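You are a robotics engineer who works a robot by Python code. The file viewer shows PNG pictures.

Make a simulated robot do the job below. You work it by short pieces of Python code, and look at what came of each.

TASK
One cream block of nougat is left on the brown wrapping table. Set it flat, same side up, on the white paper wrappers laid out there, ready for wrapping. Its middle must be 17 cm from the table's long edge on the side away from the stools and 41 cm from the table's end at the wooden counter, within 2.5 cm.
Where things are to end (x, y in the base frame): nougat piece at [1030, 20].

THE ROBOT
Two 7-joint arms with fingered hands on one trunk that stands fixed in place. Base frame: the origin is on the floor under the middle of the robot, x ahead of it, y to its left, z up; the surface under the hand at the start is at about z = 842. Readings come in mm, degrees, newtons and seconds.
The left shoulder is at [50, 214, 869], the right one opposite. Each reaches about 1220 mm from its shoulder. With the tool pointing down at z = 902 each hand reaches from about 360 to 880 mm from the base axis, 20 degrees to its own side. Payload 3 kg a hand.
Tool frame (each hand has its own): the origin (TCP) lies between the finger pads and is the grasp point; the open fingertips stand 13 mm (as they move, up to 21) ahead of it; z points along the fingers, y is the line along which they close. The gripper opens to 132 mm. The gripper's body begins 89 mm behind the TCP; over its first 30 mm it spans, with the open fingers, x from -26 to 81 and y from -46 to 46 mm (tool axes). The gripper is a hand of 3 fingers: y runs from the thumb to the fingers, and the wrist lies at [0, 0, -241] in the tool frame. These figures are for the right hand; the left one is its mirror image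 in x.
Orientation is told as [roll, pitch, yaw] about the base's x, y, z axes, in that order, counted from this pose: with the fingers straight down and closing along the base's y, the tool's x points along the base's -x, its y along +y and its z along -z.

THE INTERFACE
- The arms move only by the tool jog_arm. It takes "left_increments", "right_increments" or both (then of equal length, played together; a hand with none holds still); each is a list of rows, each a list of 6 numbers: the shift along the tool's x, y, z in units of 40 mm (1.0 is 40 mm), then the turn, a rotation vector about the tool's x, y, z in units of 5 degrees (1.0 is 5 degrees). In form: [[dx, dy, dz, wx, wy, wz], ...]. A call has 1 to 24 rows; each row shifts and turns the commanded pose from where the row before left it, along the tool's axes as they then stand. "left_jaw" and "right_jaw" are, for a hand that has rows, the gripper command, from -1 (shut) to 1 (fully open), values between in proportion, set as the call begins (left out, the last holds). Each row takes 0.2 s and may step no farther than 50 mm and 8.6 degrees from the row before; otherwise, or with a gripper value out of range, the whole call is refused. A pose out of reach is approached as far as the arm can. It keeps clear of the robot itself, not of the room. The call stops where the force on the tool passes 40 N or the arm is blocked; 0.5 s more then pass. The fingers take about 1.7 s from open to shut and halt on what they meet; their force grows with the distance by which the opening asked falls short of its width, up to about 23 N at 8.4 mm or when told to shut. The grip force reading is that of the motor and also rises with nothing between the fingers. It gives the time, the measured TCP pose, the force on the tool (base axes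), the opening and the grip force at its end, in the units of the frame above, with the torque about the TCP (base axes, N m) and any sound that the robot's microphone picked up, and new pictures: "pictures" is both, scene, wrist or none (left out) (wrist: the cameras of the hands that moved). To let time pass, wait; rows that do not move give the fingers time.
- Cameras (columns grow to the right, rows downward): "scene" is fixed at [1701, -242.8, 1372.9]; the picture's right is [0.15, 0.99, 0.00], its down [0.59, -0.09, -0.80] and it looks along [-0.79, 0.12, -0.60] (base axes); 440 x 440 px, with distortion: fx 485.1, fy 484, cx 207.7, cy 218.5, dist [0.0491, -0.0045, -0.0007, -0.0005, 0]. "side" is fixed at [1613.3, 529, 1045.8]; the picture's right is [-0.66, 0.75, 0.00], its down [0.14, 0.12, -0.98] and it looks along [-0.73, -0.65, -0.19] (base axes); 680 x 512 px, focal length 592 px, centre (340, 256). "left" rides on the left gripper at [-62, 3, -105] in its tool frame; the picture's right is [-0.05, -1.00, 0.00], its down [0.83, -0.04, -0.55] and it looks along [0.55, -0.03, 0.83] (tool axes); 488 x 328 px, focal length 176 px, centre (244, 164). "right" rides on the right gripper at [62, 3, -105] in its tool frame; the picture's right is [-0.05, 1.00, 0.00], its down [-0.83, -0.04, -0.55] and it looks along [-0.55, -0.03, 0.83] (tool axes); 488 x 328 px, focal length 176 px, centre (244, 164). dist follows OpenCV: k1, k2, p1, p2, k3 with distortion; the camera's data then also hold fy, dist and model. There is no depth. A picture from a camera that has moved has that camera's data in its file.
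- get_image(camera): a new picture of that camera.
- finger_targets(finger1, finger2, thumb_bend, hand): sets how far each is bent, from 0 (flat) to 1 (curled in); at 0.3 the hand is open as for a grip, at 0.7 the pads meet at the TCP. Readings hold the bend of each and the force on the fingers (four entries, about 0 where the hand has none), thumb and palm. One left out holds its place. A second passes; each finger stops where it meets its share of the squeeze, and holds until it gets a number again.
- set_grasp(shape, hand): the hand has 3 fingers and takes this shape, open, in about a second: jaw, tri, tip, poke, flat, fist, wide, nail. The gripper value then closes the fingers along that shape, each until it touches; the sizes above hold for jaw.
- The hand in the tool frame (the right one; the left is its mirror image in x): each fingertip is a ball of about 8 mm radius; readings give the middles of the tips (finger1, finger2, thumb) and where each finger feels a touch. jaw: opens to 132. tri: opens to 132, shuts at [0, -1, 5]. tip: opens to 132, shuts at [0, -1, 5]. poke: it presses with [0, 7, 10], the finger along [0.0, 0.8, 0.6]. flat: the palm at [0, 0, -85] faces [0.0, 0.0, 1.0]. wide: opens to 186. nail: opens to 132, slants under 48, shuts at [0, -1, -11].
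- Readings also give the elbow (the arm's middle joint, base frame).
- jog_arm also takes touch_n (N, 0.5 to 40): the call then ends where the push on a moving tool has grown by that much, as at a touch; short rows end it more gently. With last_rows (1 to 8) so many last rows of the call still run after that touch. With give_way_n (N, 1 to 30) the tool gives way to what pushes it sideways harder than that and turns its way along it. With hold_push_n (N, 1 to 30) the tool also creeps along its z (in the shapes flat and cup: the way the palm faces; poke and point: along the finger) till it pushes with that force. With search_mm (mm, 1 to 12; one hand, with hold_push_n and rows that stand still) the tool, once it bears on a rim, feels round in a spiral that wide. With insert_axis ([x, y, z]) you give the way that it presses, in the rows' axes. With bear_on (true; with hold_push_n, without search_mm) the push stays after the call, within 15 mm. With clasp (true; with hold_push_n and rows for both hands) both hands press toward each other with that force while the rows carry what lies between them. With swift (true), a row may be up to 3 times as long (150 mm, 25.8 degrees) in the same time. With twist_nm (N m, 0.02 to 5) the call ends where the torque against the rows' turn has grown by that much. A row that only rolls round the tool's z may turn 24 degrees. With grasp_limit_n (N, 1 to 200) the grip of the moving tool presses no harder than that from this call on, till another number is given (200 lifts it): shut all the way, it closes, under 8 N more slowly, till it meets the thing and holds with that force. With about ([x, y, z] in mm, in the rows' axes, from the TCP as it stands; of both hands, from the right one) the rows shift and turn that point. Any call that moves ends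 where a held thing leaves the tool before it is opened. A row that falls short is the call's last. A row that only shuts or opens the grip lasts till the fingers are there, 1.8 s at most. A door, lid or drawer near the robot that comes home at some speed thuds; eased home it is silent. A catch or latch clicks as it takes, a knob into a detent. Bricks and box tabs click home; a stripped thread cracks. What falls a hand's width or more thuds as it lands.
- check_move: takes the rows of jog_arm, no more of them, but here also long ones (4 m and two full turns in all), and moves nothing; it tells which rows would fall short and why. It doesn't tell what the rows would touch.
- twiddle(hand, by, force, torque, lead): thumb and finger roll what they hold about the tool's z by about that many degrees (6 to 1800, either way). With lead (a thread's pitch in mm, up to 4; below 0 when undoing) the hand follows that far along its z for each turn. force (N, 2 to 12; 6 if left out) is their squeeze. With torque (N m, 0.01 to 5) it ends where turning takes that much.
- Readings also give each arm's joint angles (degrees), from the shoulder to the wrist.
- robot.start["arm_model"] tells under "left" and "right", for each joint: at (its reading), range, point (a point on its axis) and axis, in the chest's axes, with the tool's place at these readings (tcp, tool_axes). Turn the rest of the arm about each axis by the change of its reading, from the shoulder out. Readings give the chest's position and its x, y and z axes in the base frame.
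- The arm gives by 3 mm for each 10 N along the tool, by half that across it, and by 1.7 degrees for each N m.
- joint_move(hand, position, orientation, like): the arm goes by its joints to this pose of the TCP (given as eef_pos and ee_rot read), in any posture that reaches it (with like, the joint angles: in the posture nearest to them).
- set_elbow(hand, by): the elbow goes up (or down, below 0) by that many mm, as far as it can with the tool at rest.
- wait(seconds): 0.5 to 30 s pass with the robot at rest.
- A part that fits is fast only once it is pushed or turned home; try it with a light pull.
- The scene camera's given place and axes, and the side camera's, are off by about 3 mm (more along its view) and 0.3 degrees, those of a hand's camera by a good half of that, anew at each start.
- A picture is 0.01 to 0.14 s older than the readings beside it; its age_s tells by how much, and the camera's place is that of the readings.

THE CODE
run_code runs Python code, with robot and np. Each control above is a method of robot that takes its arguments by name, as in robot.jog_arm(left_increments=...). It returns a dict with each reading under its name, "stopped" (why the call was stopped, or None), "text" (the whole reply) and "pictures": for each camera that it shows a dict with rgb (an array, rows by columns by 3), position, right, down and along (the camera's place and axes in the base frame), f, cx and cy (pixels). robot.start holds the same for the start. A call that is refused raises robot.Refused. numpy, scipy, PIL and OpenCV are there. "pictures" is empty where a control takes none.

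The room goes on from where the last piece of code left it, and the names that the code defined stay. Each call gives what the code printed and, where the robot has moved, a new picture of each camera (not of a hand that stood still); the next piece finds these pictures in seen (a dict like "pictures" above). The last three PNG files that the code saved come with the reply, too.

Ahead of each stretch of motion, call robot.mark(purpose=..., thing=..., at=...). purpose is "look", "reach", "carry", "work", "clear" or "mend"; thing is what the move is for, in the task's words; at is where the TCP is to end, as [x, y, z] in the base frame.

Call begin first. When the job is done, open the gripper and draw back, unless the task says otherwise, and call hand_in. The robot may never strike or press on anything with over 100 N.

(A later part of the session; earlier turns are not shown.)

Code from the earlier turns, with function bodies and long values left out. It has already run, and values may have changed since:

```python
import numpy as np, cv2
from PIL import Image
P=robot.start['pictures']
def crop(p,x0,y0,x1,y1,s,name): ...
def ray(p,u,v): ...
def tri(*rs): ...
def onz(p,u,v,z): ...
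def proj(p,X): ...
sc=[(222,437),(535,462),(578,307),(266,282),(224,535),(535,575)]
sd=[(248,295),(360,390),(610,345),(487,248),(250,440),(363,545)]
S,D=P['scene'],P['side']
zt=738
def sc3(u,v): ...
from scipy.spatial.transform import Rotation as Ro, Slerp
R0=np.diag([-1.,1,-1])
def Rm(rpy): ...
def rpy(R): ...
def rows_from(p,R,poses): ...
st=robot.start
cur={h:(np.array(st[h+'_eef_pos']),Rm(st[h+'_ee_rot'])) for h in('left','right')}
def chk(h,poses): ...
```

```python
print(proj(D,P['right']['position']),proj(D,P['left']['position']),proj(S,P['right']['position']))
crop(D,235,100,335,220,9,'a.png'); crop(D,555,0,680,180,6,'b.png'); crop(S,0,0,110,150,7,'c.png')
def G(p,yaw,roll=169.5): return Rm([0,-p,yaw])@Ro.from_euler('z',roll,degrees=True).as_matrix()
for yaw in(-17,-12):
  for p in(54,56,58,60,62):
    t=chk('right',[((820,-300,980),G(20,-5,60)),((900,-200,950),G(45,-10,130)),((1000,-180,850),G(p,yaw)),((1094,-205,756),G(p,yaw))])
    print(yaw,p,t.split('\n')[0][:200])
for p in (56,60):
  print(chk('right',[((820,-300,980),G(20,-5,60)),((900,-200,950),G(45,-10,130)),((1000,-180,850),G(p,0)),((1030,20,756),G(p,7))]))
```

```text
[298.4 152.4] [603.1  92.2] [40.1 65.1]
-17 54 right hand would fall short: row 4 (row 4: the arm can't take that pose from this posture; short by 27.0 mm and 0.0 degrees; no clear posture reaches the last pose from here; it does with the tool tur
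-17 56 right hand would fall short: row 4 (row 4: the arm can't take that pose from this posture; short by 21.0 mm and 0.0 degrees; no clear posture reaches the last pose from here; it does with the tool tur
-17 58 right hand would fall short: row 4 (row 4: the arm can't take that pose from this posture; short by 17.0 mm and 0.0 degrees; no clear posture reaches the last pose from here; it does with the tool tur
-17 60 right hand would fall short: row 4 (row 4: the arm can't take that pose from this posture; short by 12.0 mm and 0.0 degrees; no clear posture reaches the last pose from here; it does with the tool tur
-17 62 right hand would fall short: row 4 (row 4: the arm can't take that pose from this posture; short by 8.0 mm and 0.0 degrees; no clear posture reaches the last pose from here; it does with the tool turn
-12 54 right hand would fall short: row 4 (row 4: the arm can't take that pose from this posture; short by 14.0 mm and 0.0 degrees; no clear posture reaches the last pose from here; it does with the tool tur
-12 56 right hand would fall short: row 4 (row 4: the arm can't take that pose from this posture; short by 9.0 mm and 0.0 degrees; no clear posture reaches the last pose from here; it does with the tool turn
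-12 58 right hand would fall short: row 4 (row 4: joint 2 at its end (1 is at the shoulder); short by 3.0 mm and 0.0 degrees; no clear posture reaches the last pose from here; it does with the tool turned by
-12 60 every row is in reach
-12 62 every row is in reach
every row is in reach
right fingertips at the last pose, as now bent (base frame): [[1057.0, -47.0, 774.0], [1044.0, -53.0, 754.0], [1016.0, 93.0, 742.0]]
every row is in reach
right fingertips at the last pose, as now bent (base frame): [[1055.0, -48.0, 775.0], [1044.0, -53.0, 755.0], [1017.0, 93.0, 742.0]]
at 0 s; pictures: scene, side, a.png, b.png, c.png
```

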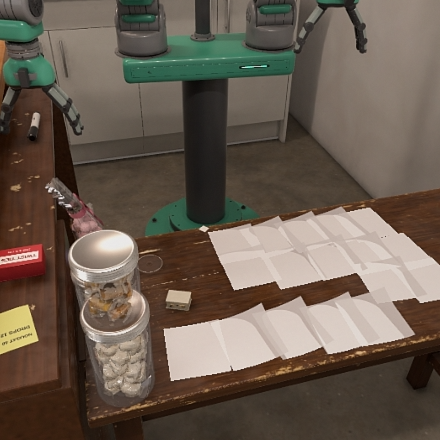

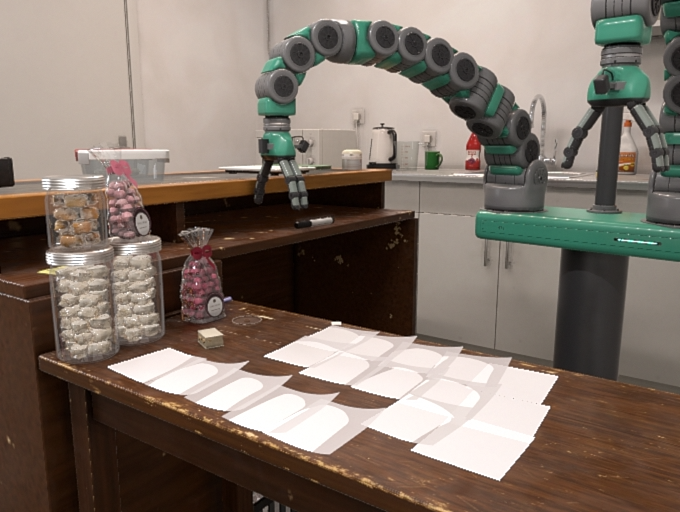

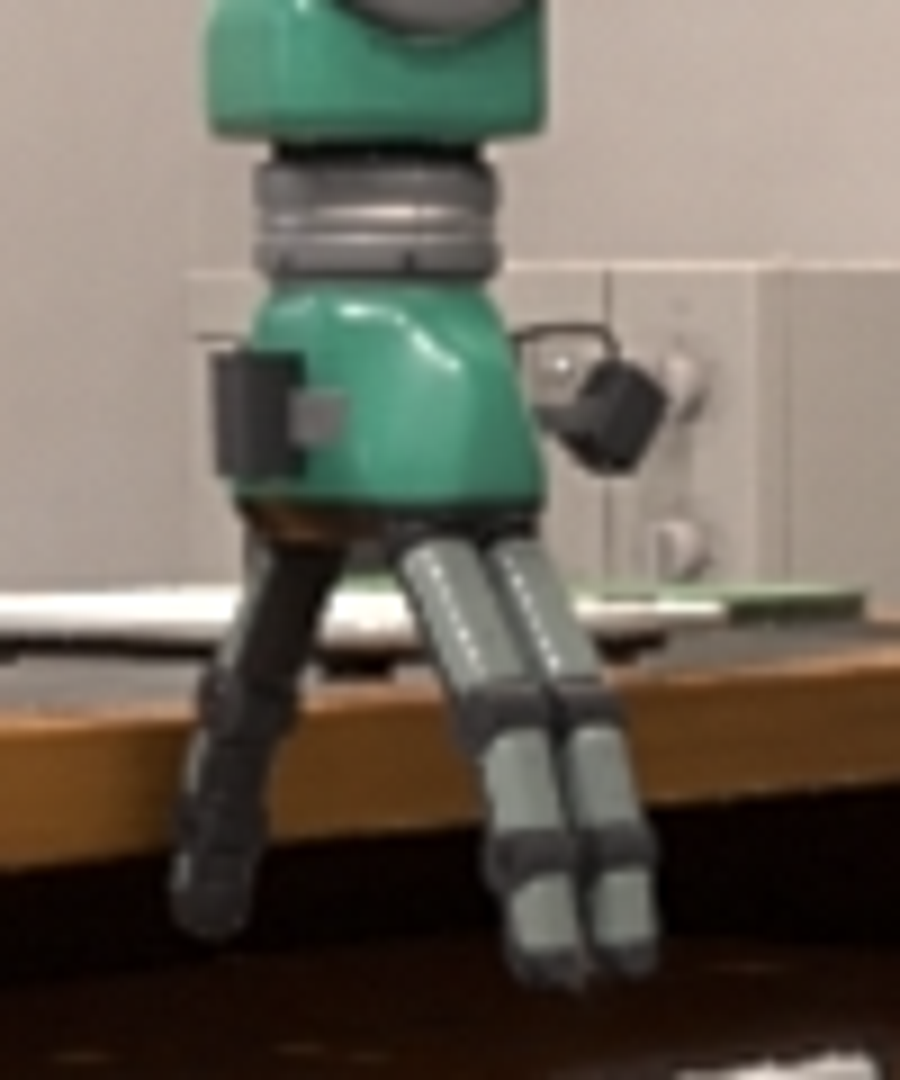

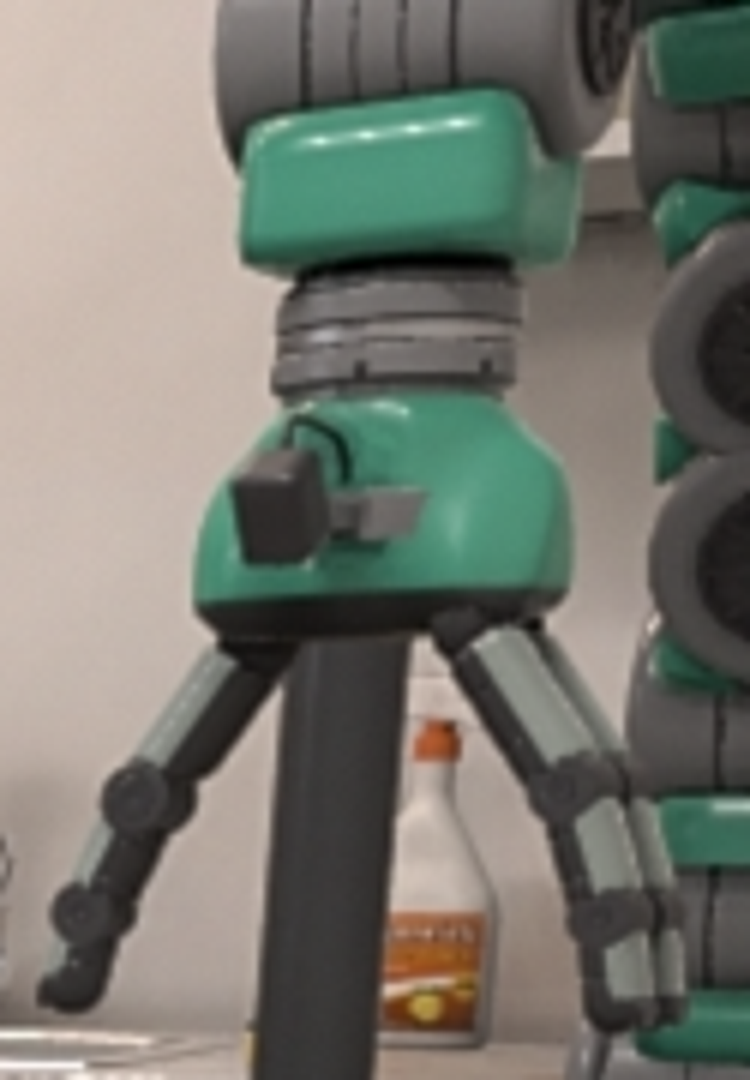

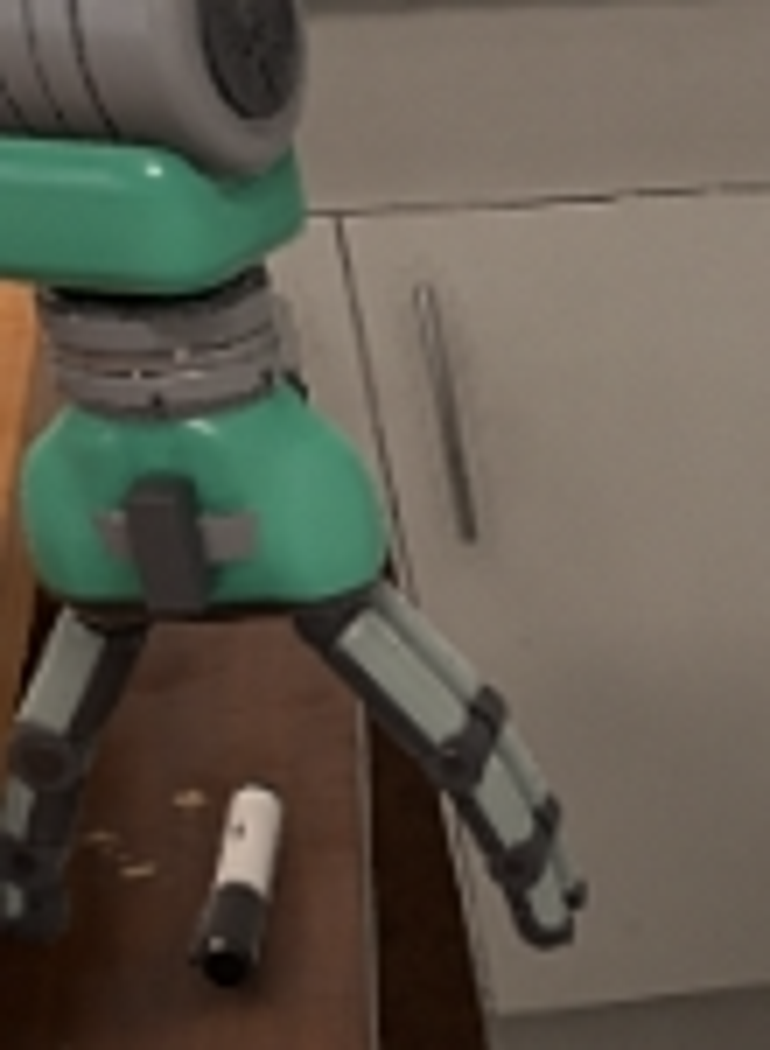

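```python
def bez(pts,t):
    pts=[np.array(p,float) for p in pts]
    while len(pts)>1: pts=[a*(1-t)+b*t for a,b in zip(pts,pts[1:])]
    return pts[0]
PIT,YAW,ROLL=61,-12,169.5
p0,Q0=cur['right']
pre=np.array([1032,-192,812.])
ctrl=[p0,(735,-330,985),(860,-170,960),pre]
poses=[]
N=24
for i in range(1,N+1):
    t=i/N; e=0.5*t+0.5*(3*t*t-2*t**3)
    poses.append((bez(ctrl,e),G(PIT*t,-5+(YAW+5)*t,ROLL*t)))
rows=rows_from(p0,Q0,poses)
A=np.array(rows); print(np.linalg.norm(A[:,:3],axis=1)*40, np.linalg.norm(A[:,3:],axis=1)*5)
c=robot.check_move(right_increments=rows); print(c['text'])
print(np.array([p for p,_ in poses]))
if 'every row is in reach' in c['text']:
    robot.mark(purpose='reach',thing='nougat block',at=[float(v) for v in pre])
    r=robot.jog_arm(right_increments=rows,right_jaw=0.0)
    print(r['text'])
    cmd=poses[-1]
```

```text
[ 9.3 11.2 13.  14.7 16.2 17.6 18.9 20.1 21.2 22.1 22.9 23.6 24.1 24.6
 24.9 25.  25.  24.8 24.3 23.4 22.2 20.6 18.4 15.8] [7.8 7.8 7.8 7.8 7.8 7.8 7.8 7.8 7.8 7.8 7.8 7.7 7.7 7.7 7.7 7.7 7.7 7.7
 7.7 7.7 7.7 7.7 7.7 7.6]
every row is in reach
right fingertips at the last pose, as now bent (base frame): [[1033.0, -264.0, 832.0], [1021.0, -266.0, 811.0], [1044.0, -119.0, 798.0]]
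[[ 728.7 -438.4  926. ]
 [ 730.  -428.3  930.8]
 [ 732.2 -416.4  935.8]
 [ 735.5 -403.   940.7]
 [ 740.2 -388.1  945.2]
 [ 746.3 -372.1  949.1]
 [ 754.  -355.   952. ]
 [ 763.5 -337.4  953.8]
 [ 774.6 -319.4  954.3]
 [ 787.5 -301.5  953.2]
 [ 802.1 -284.   950.5]
 [ 818.1 -267.3  946.1]
 [ 835.5 -251.7  940. ]
 [ 854.  -237.6  932.2]
 [ 873.4 -225.1  922.8]
 [ 893.3 -214.5  912.1]
 [ 913.5 -205.9  900.1]
 [ 933.6 -199.2  887.3]
 [ 953.2 -194.5  873.8]
 [ 972.1 -191.6  860.2]
 [ 989.7 -190.2  846.7]
 [1005.8 -190.   833.9]
 [1020.  -190.8  822.2]
 [1032.  -192.   812. ]]
time_s: 5.9
left_eef_pos: [594.9, 211.1, 1015.4]
left_ee_rot: [0.0, 0.0, -5.0]
left_wrist_force: [0.0, 0.0, -0.9]
left_torque: [-0.02, 0.02, 0.02]
left_opening: 131.8
left_finger_force: 0.0
left_shape: jaw
left_bend: [0.3, 0.3, 0.3]
left_finger forces: [0.0, 0.1, 0.0, 0.0, 0.0, 0.1]
left_fingertips: [[-12.0, 73.6, 5.4], [12.3, 74.5, 4.6], [-0.6, -74.7, 3.8]]
left_joint angles: [0.1, 7.8, -0.3, 20.2, 0.6, 25.4, 85.1]
left_elbow: [365.1, 210.8, 1404.6]
right_eef_pos: [1033.7, -192.9, 812.1]
right_ee_rot: [18.1, 59.4, -171.3]
right_wrist_force: [0.6, 0.0, -0.8]
right_torque: [0.02, 0.01, 0.0]
right_opening: 65.6
right_finger_force: 0.0
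right_shape: jaw
right_bend: [0.5, 0.5, 0.5]
right_finger forces: [0.0, 0.0, 0.1, 0.0, 0.1, 0.0]
right_fingertips: [[11.8, 38.9, 4.8], [-11.8, 40.8, 4.9], [-0.3, -42.4, 3.7]]
right_joint angles: [33.8, 31.6, -27.4, 2.1, -59.5, 12.1, 147.0]
right_elbow: [557.4, -215.4, 1010.3]
right joints allow a turn about the tool's z of: [40.0, -360.0]
chest position: [-0.2, 0.7, 953.4]
chest axes: [[1.0, 0.0, 0.0], [0.0, 1.0, 0.0], [0.0, 0.0, 1.0]]
at 6 s; pictures: scene, right, side
```

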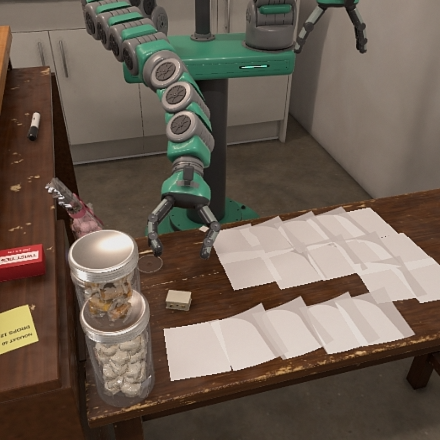

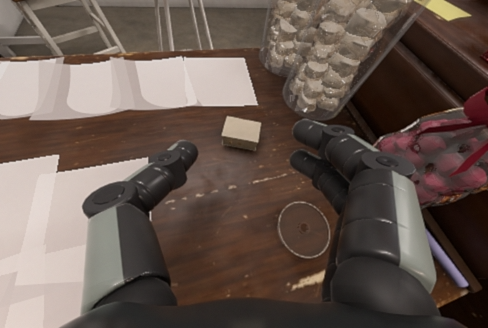

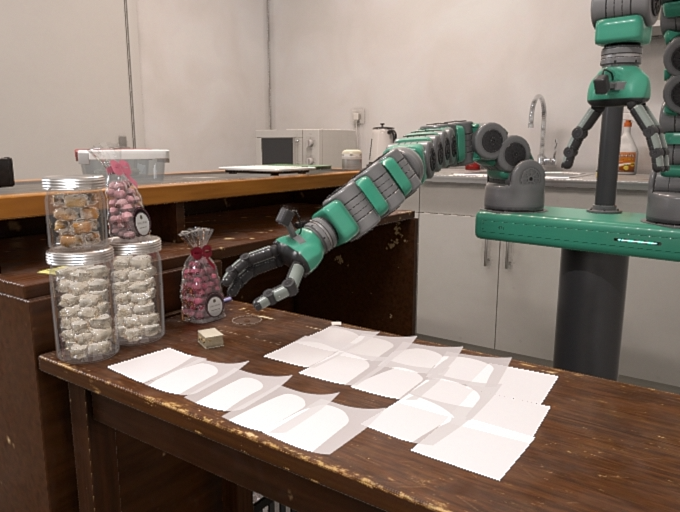

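```python
V=dict(seen); W=V['right']
print({a:b for a,b in W.items() if a!='rgb'})
crop(W,210,105,275,165,14,'a.png')
pm=np.array(r['right_eef_pos']);Qm=Rm(r['right_ee_rot'])
print(rpy(cmd[1]),Ro.from_matrix(cmd[1].T@Qm).as_rotvec(degrees=True))
tips=[pm+Qm@np.array(t) for t in r['right_fingertips']];print(np.array(tips))
def ov(p,box,s,pts,name):
    x0,y0,x1,y1=box
    im=np.array(Image.fromarray(p['rgb']).crop(box).resize(((x1-x0)*s,(y1-y0)*s),Image.BICUBIC))
    for X,rad in pts:
        u=proj(p,X); d=(np.array(X)-p['position'])@p['along']
        cv2.circle(im,(int((u[0]-x0+.5)*s),int((u[1]-y0+.5)*s)),max(2,int(rad*p['f']/d*s)),(0,255,255),1)
    Image.fromarray(im).save(name)
ov(V['scene'],(135,215,235,315),9,[(t,8) for t in tips],'b.png')
ov(V['side'],(190,250,300,355),9,[(t,8) for t in tips],'c.png')
```

```text
{'position': array([ 974.1, -172.2,  913.5]), 'right': array([-0.1, -1. ,  0.1]), 'down': array([-0.9,  0.1, -0.5]), 'along': array([ 0.4, -0.2, -0.9]), 'f': 176.4, 'cx': 244.0, 'cy': 164.0, 'age_s': 0.024}
[  18.2   59.3 -171.1] [-0.1  0.   0.1]
[[1039.1 -231.   826.1]
 [1027.  -234.7  806. ]
 [1041.8 -152.   803.3]]
at 6 s; pictures: a.png, b.png, c.png
```

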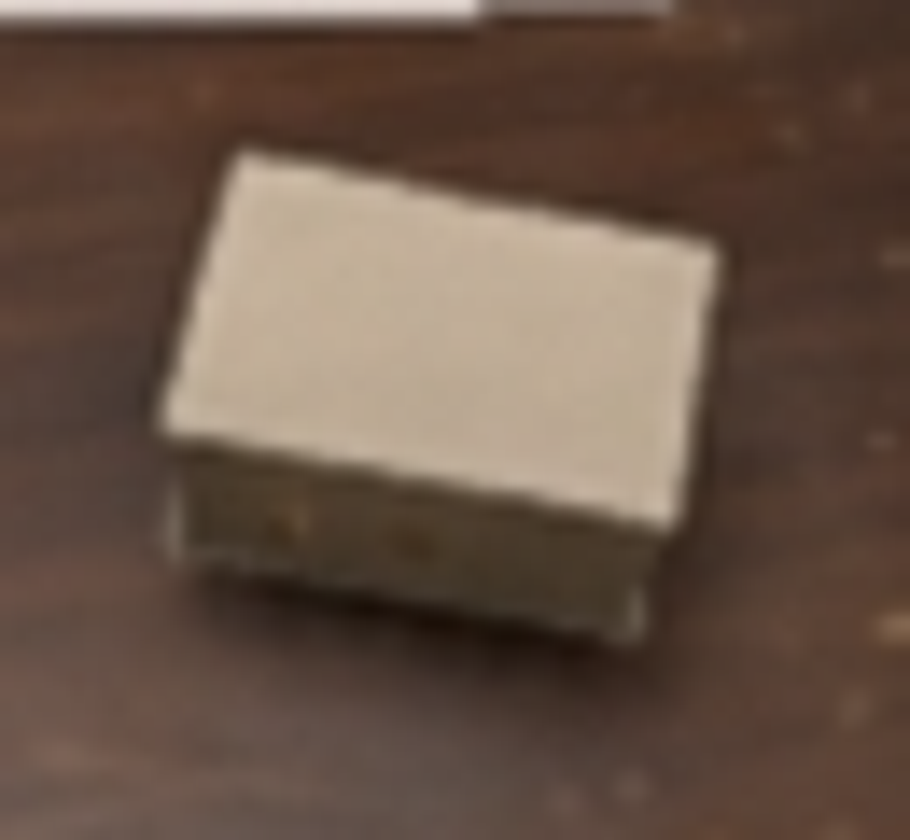

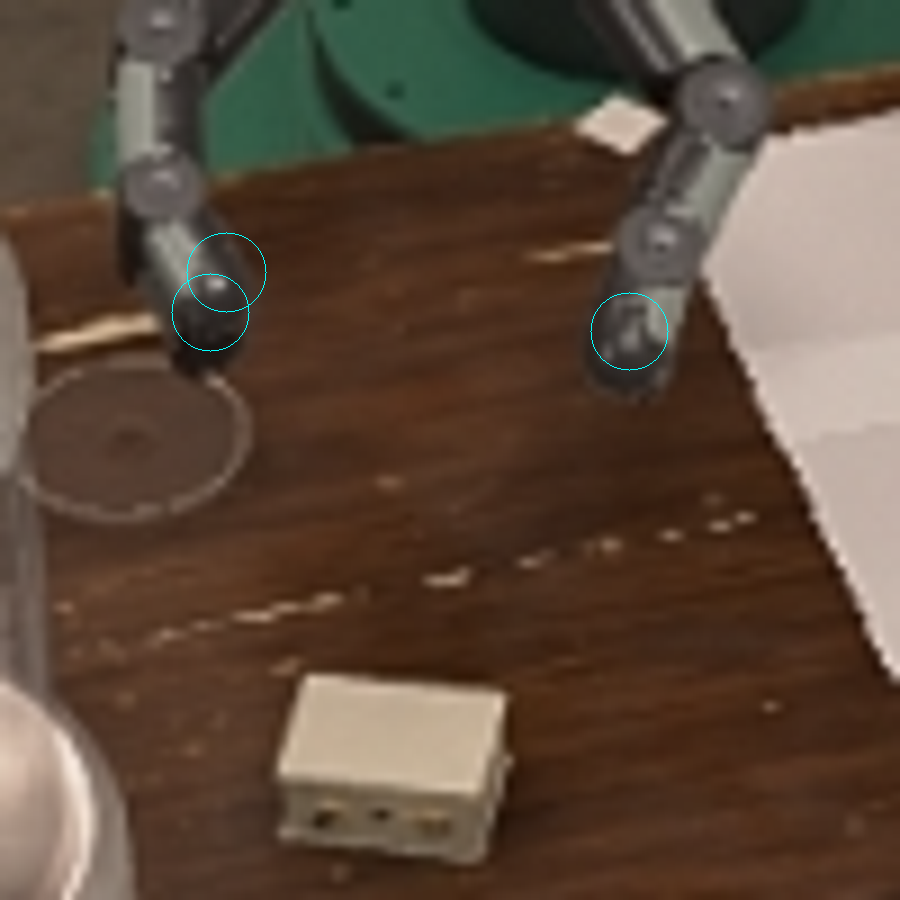

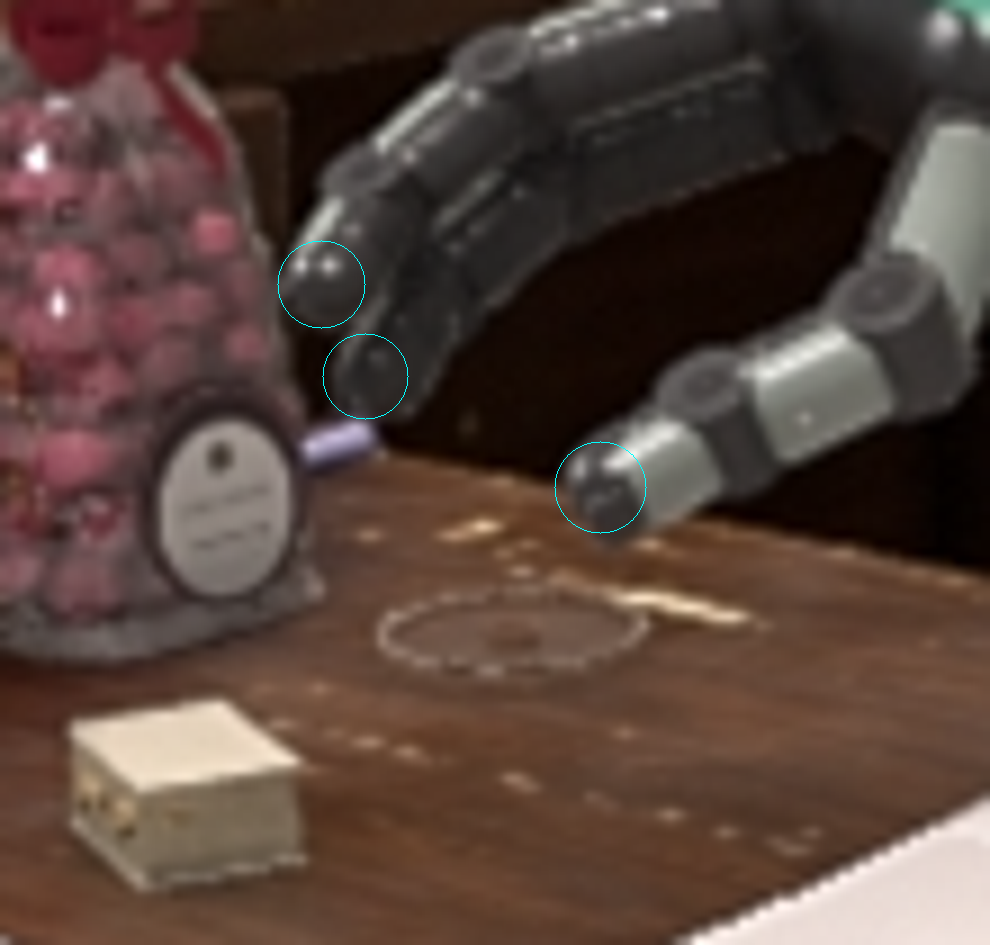

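```python
wr=[(720,245),(236,148),(160,430),(675,532),None,None]
dS=np.array([-4,28])/9; dD=np.array([5,7])/9
C=[]
for a,b,w in zip(sc,sd,wr):
    rs=ray(S,150+a[0]/14-.5-dS[0],270+a[1]/14-.5-dS[1]); rd=ray(D,180+b[0]/14-.5-dD[0],310+b[1]/14-.5-dD[1])
    print('fixed',tri(rs,rd)[0],np.array(tri(rs,rd)[1]))
    if w:
        rw=ray(W,210+w[0]/14-.5,105+w[1]/14-.5)
        X,e=tri(rs,rd,rw); C.append(X); print('  all',X,np.array(e),' w+side',tri(rd,rw)[0],'w+scene',tri(rs,rw)[0])
C=np.array(C);print(C.mean(0), np.degrees(np.arctan2(*((C[1]-C[0]+C[2]-C[3])[[0,1]]))))
ov(W,(130,90,350,230),6,[(t,8) for t in tips]+[(c,0.5) for c in C],'a.png')
```

```text
fixed [1100.4 -228.3  758.3] [1.3 1.3]
  all [1101.1 -228.4  758.9] [1.3 1.5 0.8]  w+side [1100.3 -228.1  759.8] w+scene [1102.3 -228.9  758.5]
fixed [1112.  -190.5  759. ] [0.6 0.6]
  all [1112.6 -190.4  759.6] [0.6 0.9 0.6]  w+side [1112.3 -190.2  760.1] w+scene [1113.4 -190.7  759.6]
fixed [1085.6 -182.   759.1] [1. 1.]
  all [1085.9 -182.   759.4] [1.  1.1 0.3]  w+side [1085.3 -181.8  760.1] w+scene [1086.7 -182.2  758.7]
fixed [1074.  -220.6  758.7] [1.7 1.7]
  all [1074.3 -220.3  758.9] [1.7 1.7 0.2]  w+side [1073.4 -219.6  760.3] w+scene [1075.3 -220.8  757.6]
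fixed [1100.7 -228.9  741.2] [1.3 1.3]
fixed [1112.8 -191.   741. ] [1.4 1.4]
[1093.5 -205.3  759.2] 16.903014486715737
at 6 s; pictures: a.png
```

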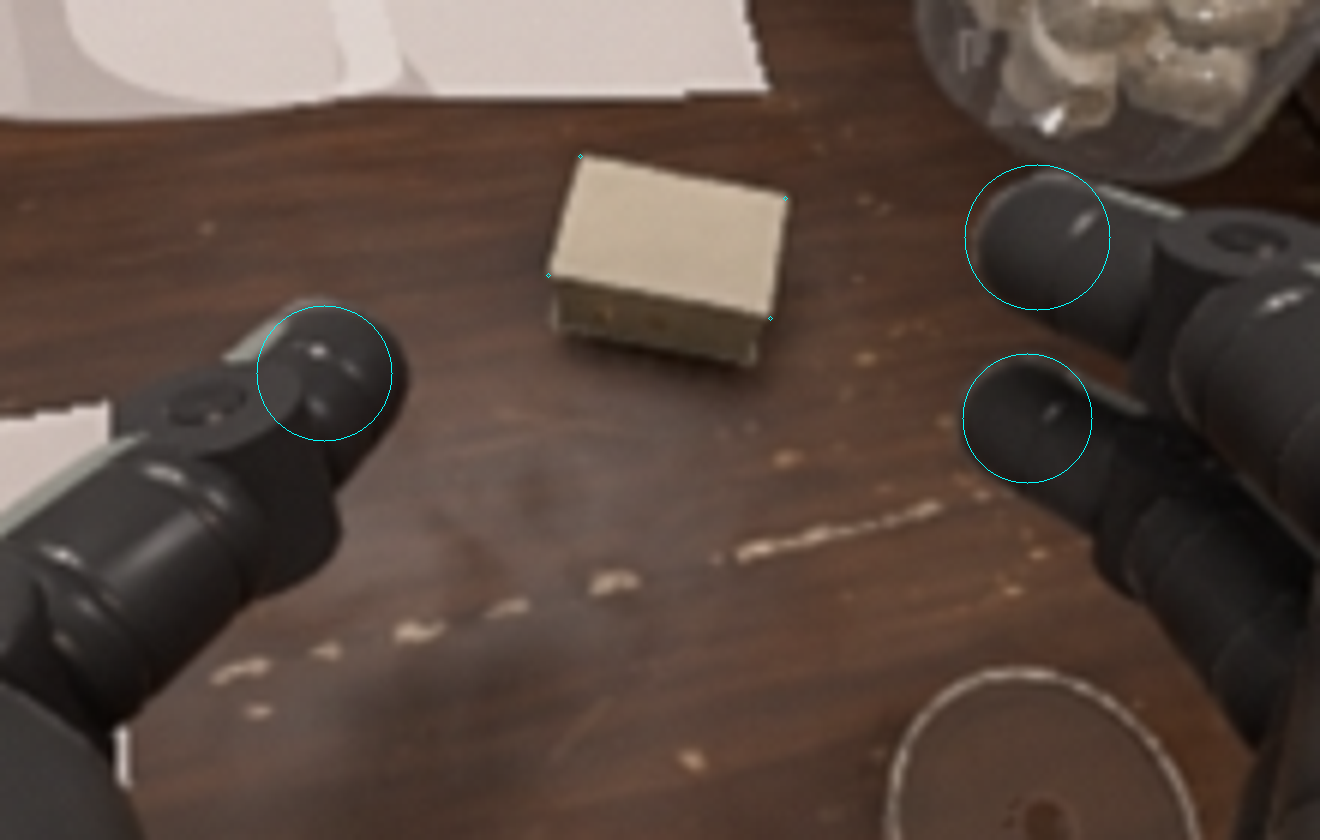

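```python
Qg=G(PIT,YAW,ROLL)
mid=np.array([-6,-0.7,4.5])
B=np.array([1093.5,-205.3,752.8])
pg=B-Qg@mid; print(pg)
def ease(t): return 3*t*t-2*t**3
ctrl=[pm,pg+np.array([-18,5.5,24]),pg]
poses=[(bez(ctrl,ease(i/8)),Qg) for i in range(1,9)]
rows=rows_from(pm,Qg,poses)
c=robot.check_move(right_increments=rows); print(c['text'])
if 'every row is in reach' in c['text']:
    robot.mark(purpose='reach',thing='nougat block',at=[float(v) for v in pg])
    r=robot.jog_arm(right_increments=rows,right_jaw=-0.1,pictures='both')
    def show(r):
        for k in r:
            if k.startswith('right') or k in('stopped','time_s') or 'sound' in k: print(k,r[k])
    show(r)
    pm=np.array(r['right_eef_pos']);Qm=Rm(r['right_ee_rot'])
    tips=[pm+Qm@np.array(t) for t in r['right_fingertips']];print(np.array(tips))
    crop(robot.get_image(camera='side')['pictures']['side'] if False else r['pictures'].get('side',r['pictures']['scene']),170,270,300,370,8,'a.png')
```

```text
[1092.6 -204.7  760.3]
every row is in reach
right fingertips at the last pose, as now bent (base frame): [[1096.0, -242.0, 774.0], [1084.0, -244.0, 754.0], [1099.0, -163.0, 752.0]]
stopped None
time_s 8.7
right_eef_pos [1091.3, -204.7, 760.1]
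right_ee_rot [18.1, 59.4, -171.2]
right_wrist_force [0.5, -0.5, 0.6]
right_torque [0.0, 0.05, -0.03]
right_opening 59.4
right_finger_force 0.0
right_shape jaw
right_bend [0.52, 0.52, 0.52]
right_finger forces [0.0, 0.0, 0.0, 0.0, 0.0, 0.0]
right_fingertips [[12.1, 37.8, 5.4], [-12.1, 37.9, 5.3], [0.2, -37.6, 3.7]]
right_joint angles [3.3, 34.4, -5.8, -1.0, -43.6, 9.3, 127.3]
right_elbow [602.8, -175.6, 951.6]
right joints allow a turn about the tool's z of [50.0, -300.0]
[[1097.5 -241.8  773.9]
 [1085.2 -243.8  753.1]
 [1099.  -168.5  752.5]]
at 9 s; pictures: scene, right, side, a.png
```

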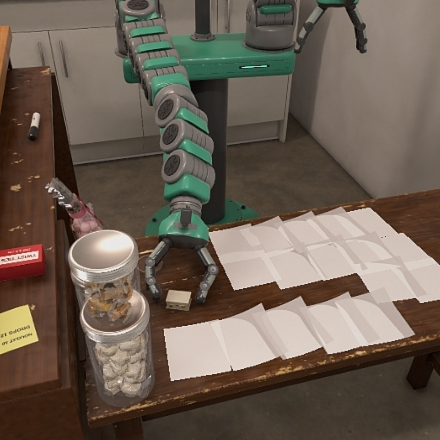

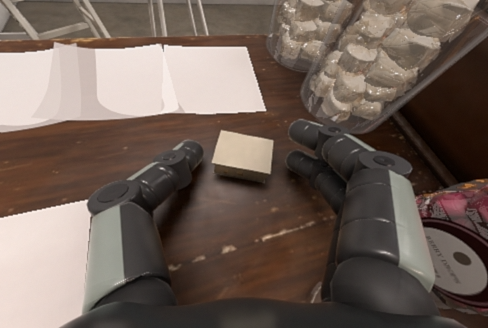

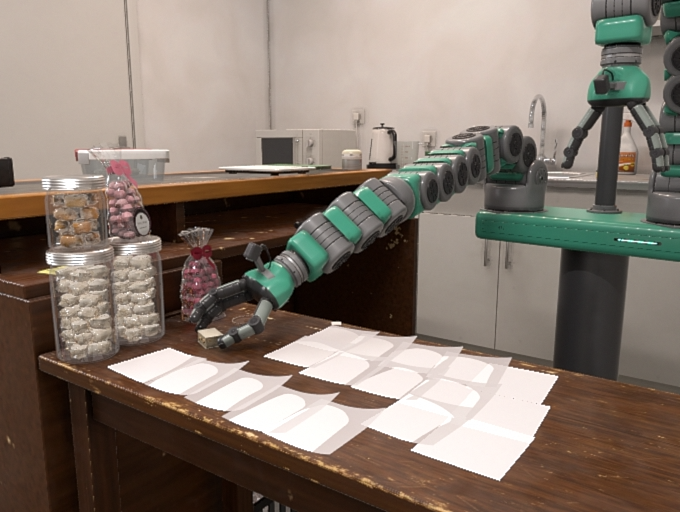

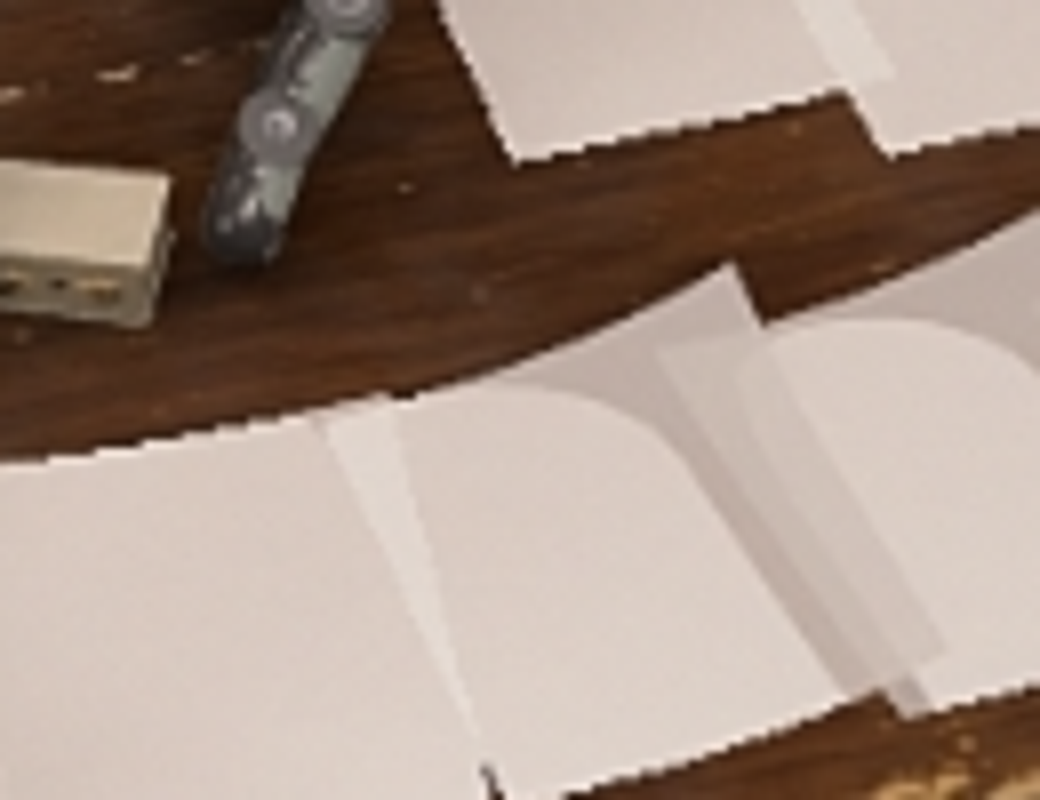

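```python
V=dict(seen)
crop(V['side'],180,295,260,365,13,'a.png')
ov(V['right'],(160,105,340,205),7,[(t,8) for t in tips]+[(c,0.5) for c in C]+[(c-[0,0,18],0.5) for c in C],'b.png')
```

```text
at 9 s; pictures: a.png, b.png
```

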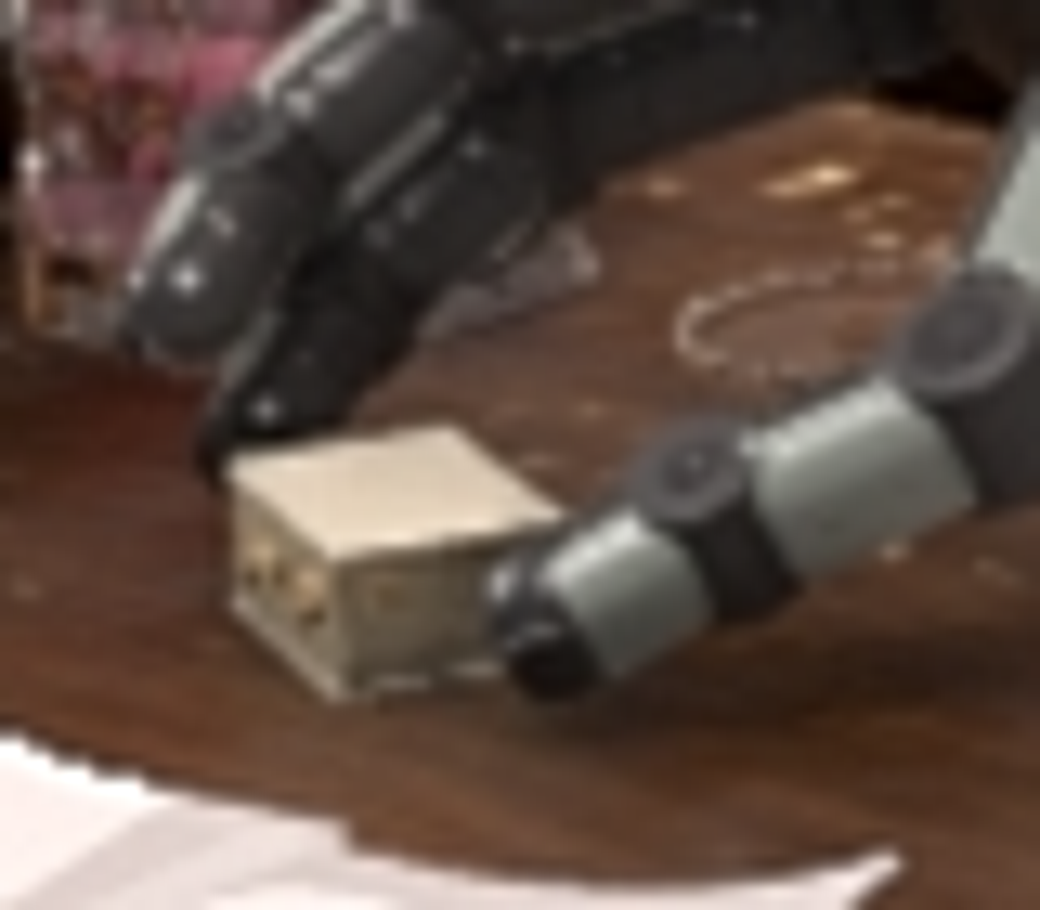

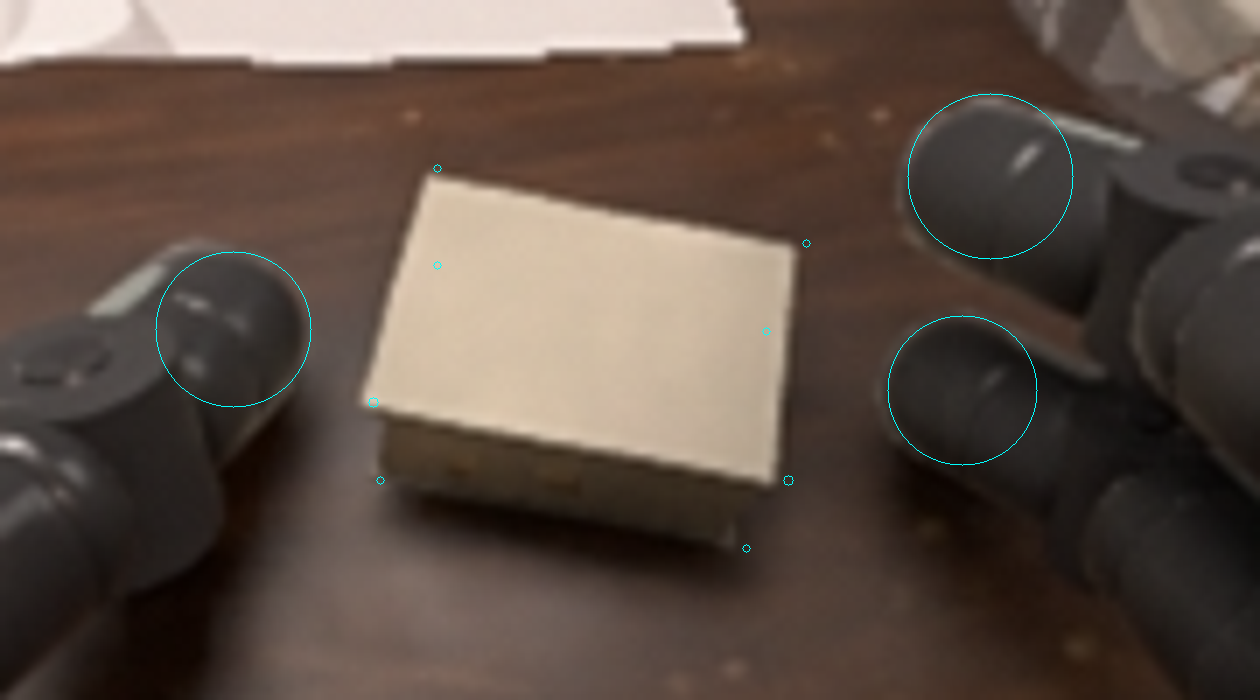

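```python
robot.mark(purpose='reach',thing='nougat block',at=[float(v) for v in pm])
r=robot.jog_arm(right_increments=[[0]*6],right_jaw=-0.55,grasp_limit_n=8)
print(r['text'][r['text'].find('right_eef'):])
pm=np.array(r['right_eef_pos']);Qm=Rm(r['right_ee_rot'])
tips=[pm+Qm@np.array(t) for t in r['right_fingertips']];print(np.array(tips))
def img(c):
    g=robot.get_image(camera=c)
    return g['pictures'][c]
crop(img('side'),180,295,260,365,12,'a.png')
ov(img('right'),(160,105,340,205),7,[(c,0.5) for c in C],'b.png')
```

```text
right_eef_pos: [1091.9, -204.0, 760.2]
right_ee_rot: [18.2, 59.4, -171.2]
right_wrist_force: [-1.0, -0.1, 0.3]
right_mean force: [0.22, 0.13, -0.22]
right_torque: [-0.04, -0.01, -0.03]
right_opening: 32.6
right_finger_force: 8.1
right_shape: jaw
right_bend: [0.64, 0.58, 0.6]
right_finger forces: [0.1, 5.6, 0.0, 0.1, 5.4, 0.0]
right_fingertips: [[12.4, 18.2, 3.6], [-11.7, 28.1, 6.6], [-1.0, -23.9, 4.1]]
right_touch: [-, [-10.5, 22.0, 5.7], [-1.7, -16.6, 4.0]]
right_joint angles: [3.3, 34.4, -5.8, -1.0, -43.7, 9.3, 127.4]
right_elbow: [599.4, -174.1, 947.8]
right joints allow a turn about the tool's z of: [50.0, -300.0]
chest position: [-0.2, 0.7, 953.4]
chest axes: [[1.0, 0.0, 0.0], [0.0, 1.0, 0.0], [0.0, 0.0, 1.0]]
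[[1099.  -221.5  772. ]
 [1088.3 -233.7  751.4]
 [1097.8 -181.4  753.6]]
at 10 s; pictures: scene, right, side, a.png, b.png
```

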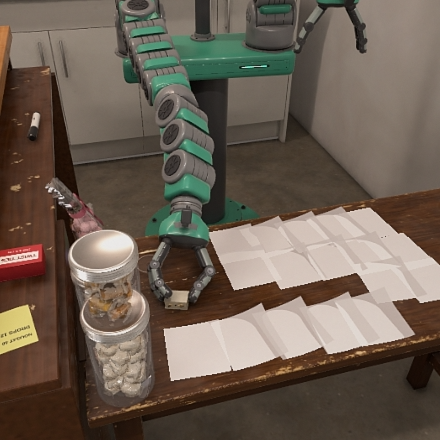

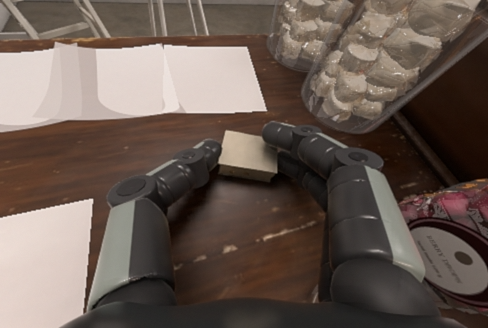

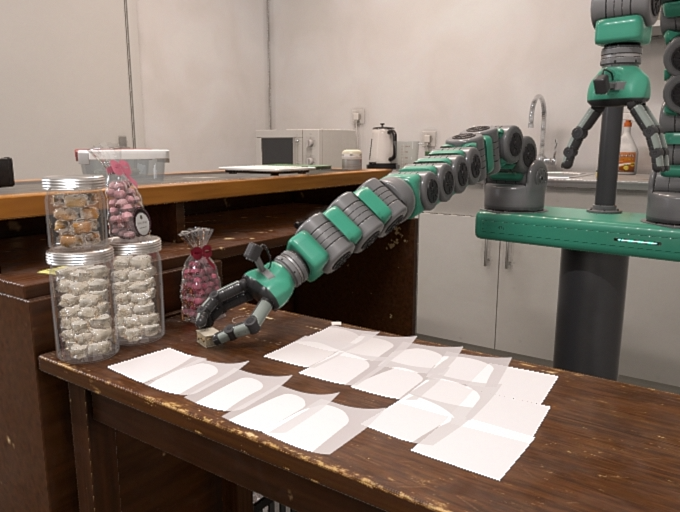

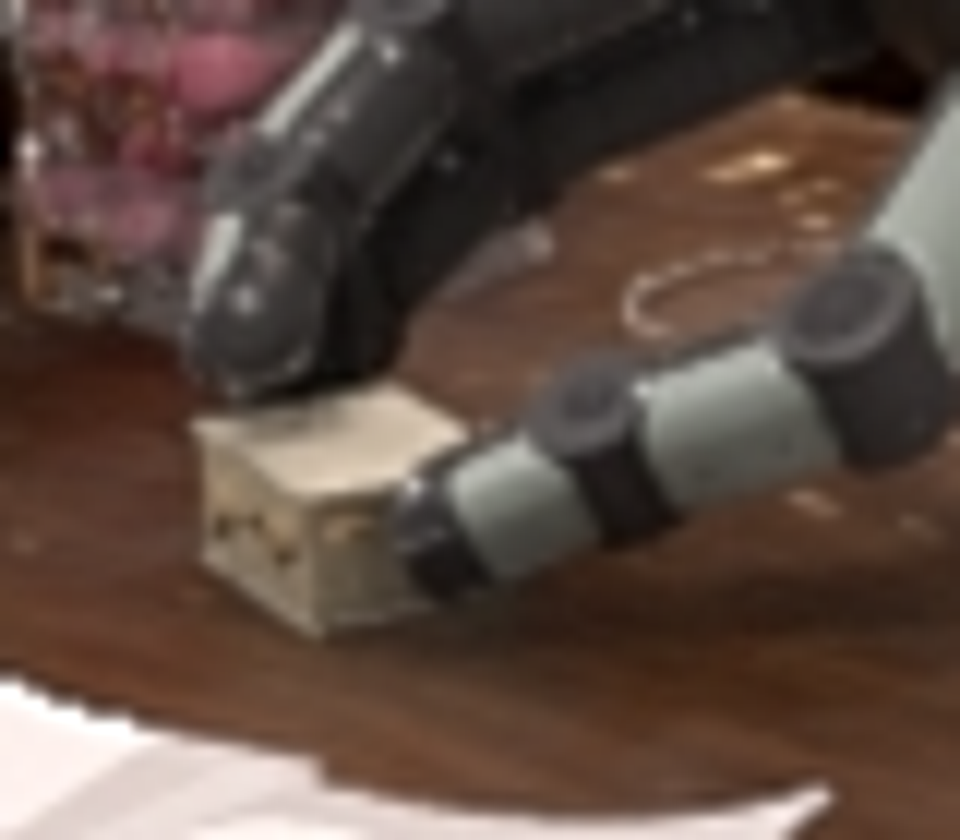

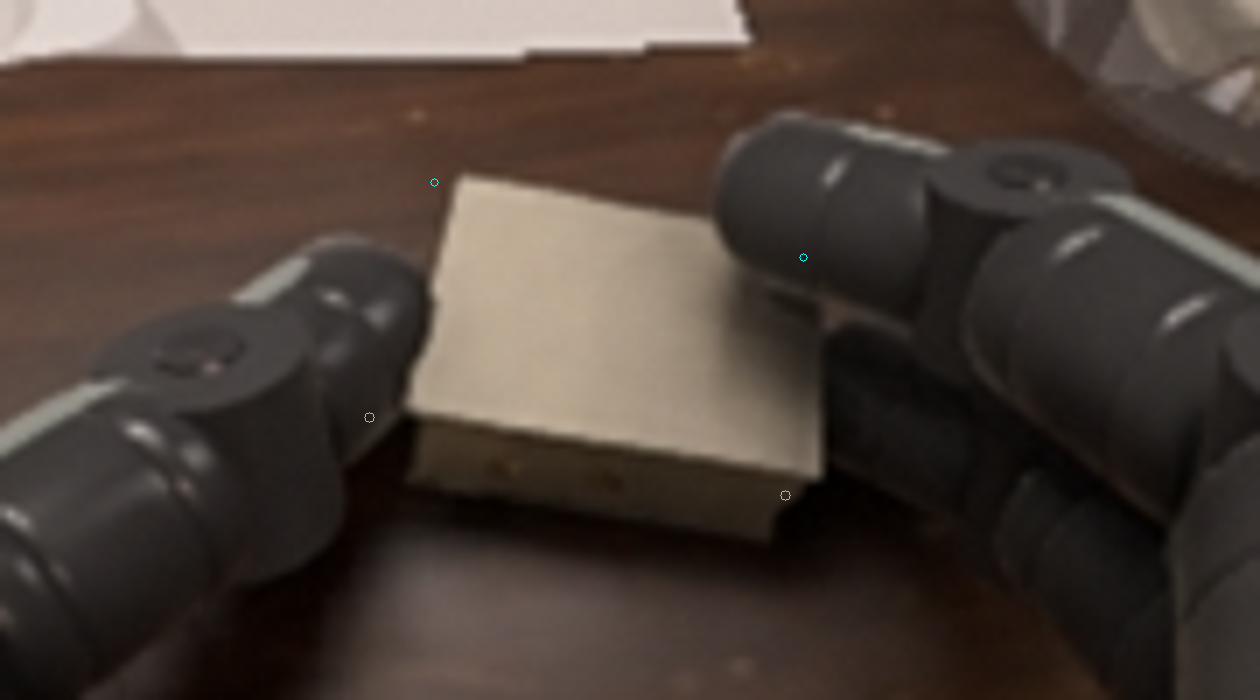

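```python
zt=741.2
def sS(u,v): return onz(S,u/3-.5-dS[0],160+v/3-.5-dS[1],zt)
E=np.array([sS(*q) for q in [(415,236),(780,175),(1100,122),(1318,88)]])[:,:2]
d=E[-1]-E[0];d/=np.linalg.norm(d);n=np.array([d[1],-d[0]])
corner=sS(266,785)[:2]
print('edge dist',(np.array([1030,20])-E)@n,'end dist',(np.array([1030,20])-corner)@d,'table yaw',np.degrees(np.arctan2(n[1],n[0])))
Bnow=np.array([1093.5,-208.5,750.2])
off=Qg.T@(Bnow-pm); print(off)
Qt=G(PIT,8,ROLL)
Bt=np.array([1031,22,750.2])
pt=Bt-Qt@off; print(pt)
above=pt+[0,0,14]
ctrl=[pm,pm+[-8,5,85],above+[12,-40,65],above]
N=14
poses=[]
for i in range(1,N+1):
    e=ease(i/N); poses.append((bez(ctrl,e),G(PIT,YAW+(8-YAW)*ease(e),ROLL)))
rows=rows_from(pm,Qg,poses); print(np.array([p for p,_ in poses]))
c=robot.check_move(right_increments=rows); print(c['text'])
if 'every row is in reach' in c['text']:
    robot.mark(purpose='carry',thing='nougat block',at=[float(v) for v in pt])
    r=robot.jog_arm(right_increments=rows)
    show(r)
    pm=np.array(r['right_eef_pos']);Qm=Rm(r['right_ee_rot'])
    print('block',pm+Qm@off)
    crop(img('side'),290,290,450,400,7,'a.png')
    crop(img('right'),160,105,340,205,7,'b.png')
```

```text
edge dist [165.4 166.8 167.6 165.4] end dist 401.0318169761226 table yaw 6.8169642069464755
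[-8.1  2.6  7. ]
[1028.    25.7  760.2]
[[1091.5 -203.7  763.9]
 [1090.3 -201.6  773.5]
 [1087.7 -195.2  786.6]
 [1083.4 -182.4  800.3]
 [1077.4 -161.8  812.1]
 [1069.9 -134.4  820.2]
 [1061.4 -102.3  823.5]
 [1052.8  -69.   821.6]
 [1044.9  -38.2  815.2]
 [1038.3  -12.6  805.7]
 [1033.4    6.   794.7]
 [1030.2   17.8  784.5]
 [1028.5   23.8  777. ]
 [1028.    25.7  774.2]]
every row is in reach
right fingertips at the last pose, as now bent (base frame): [[1040.0, 12.0, 786.0], [1033.0, -3.0, 766.0], [1025.0, 50.0, 769.0]]
stopped None
time_s 13.1
right_eef_pos [1027.3, 25.1, 776.5]
right_ee_rot [18.1, 59.2, -151.3]
right_wrist_force [-0.5, -0.6, 0.1]
right_torque [-0.01, 0.0, -0.01]
right_opening 32.4
right_finger_force 6.5
right_shape jaw
right_bend [0.64, 0.58, 0.6]
right_finger forces [0.1, 5.6, 0.0, 0.0, 5.7, 0.0]
right_fingertips [[12.4, 18.2, 3.6], [-12.1, 26.9, 6.3], [0.0, -25.9, 3.9]]
right_touch [None, [-10.1, 22.0, 5.8], [-1.6, -17.9, 4.5]]
right_joint angles [-30.4, 28.7, 10.3, 7.8, -60.0, 1.0, 139.2]
right_elbow [562.9, -47.8, 1028.7]
right joints allow a turn about the tool's z of [110.0, -350.0]
block [1030.3   21.4  766.5]
at 13 s; pictures: scene, right, side, a.png, b.png
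```

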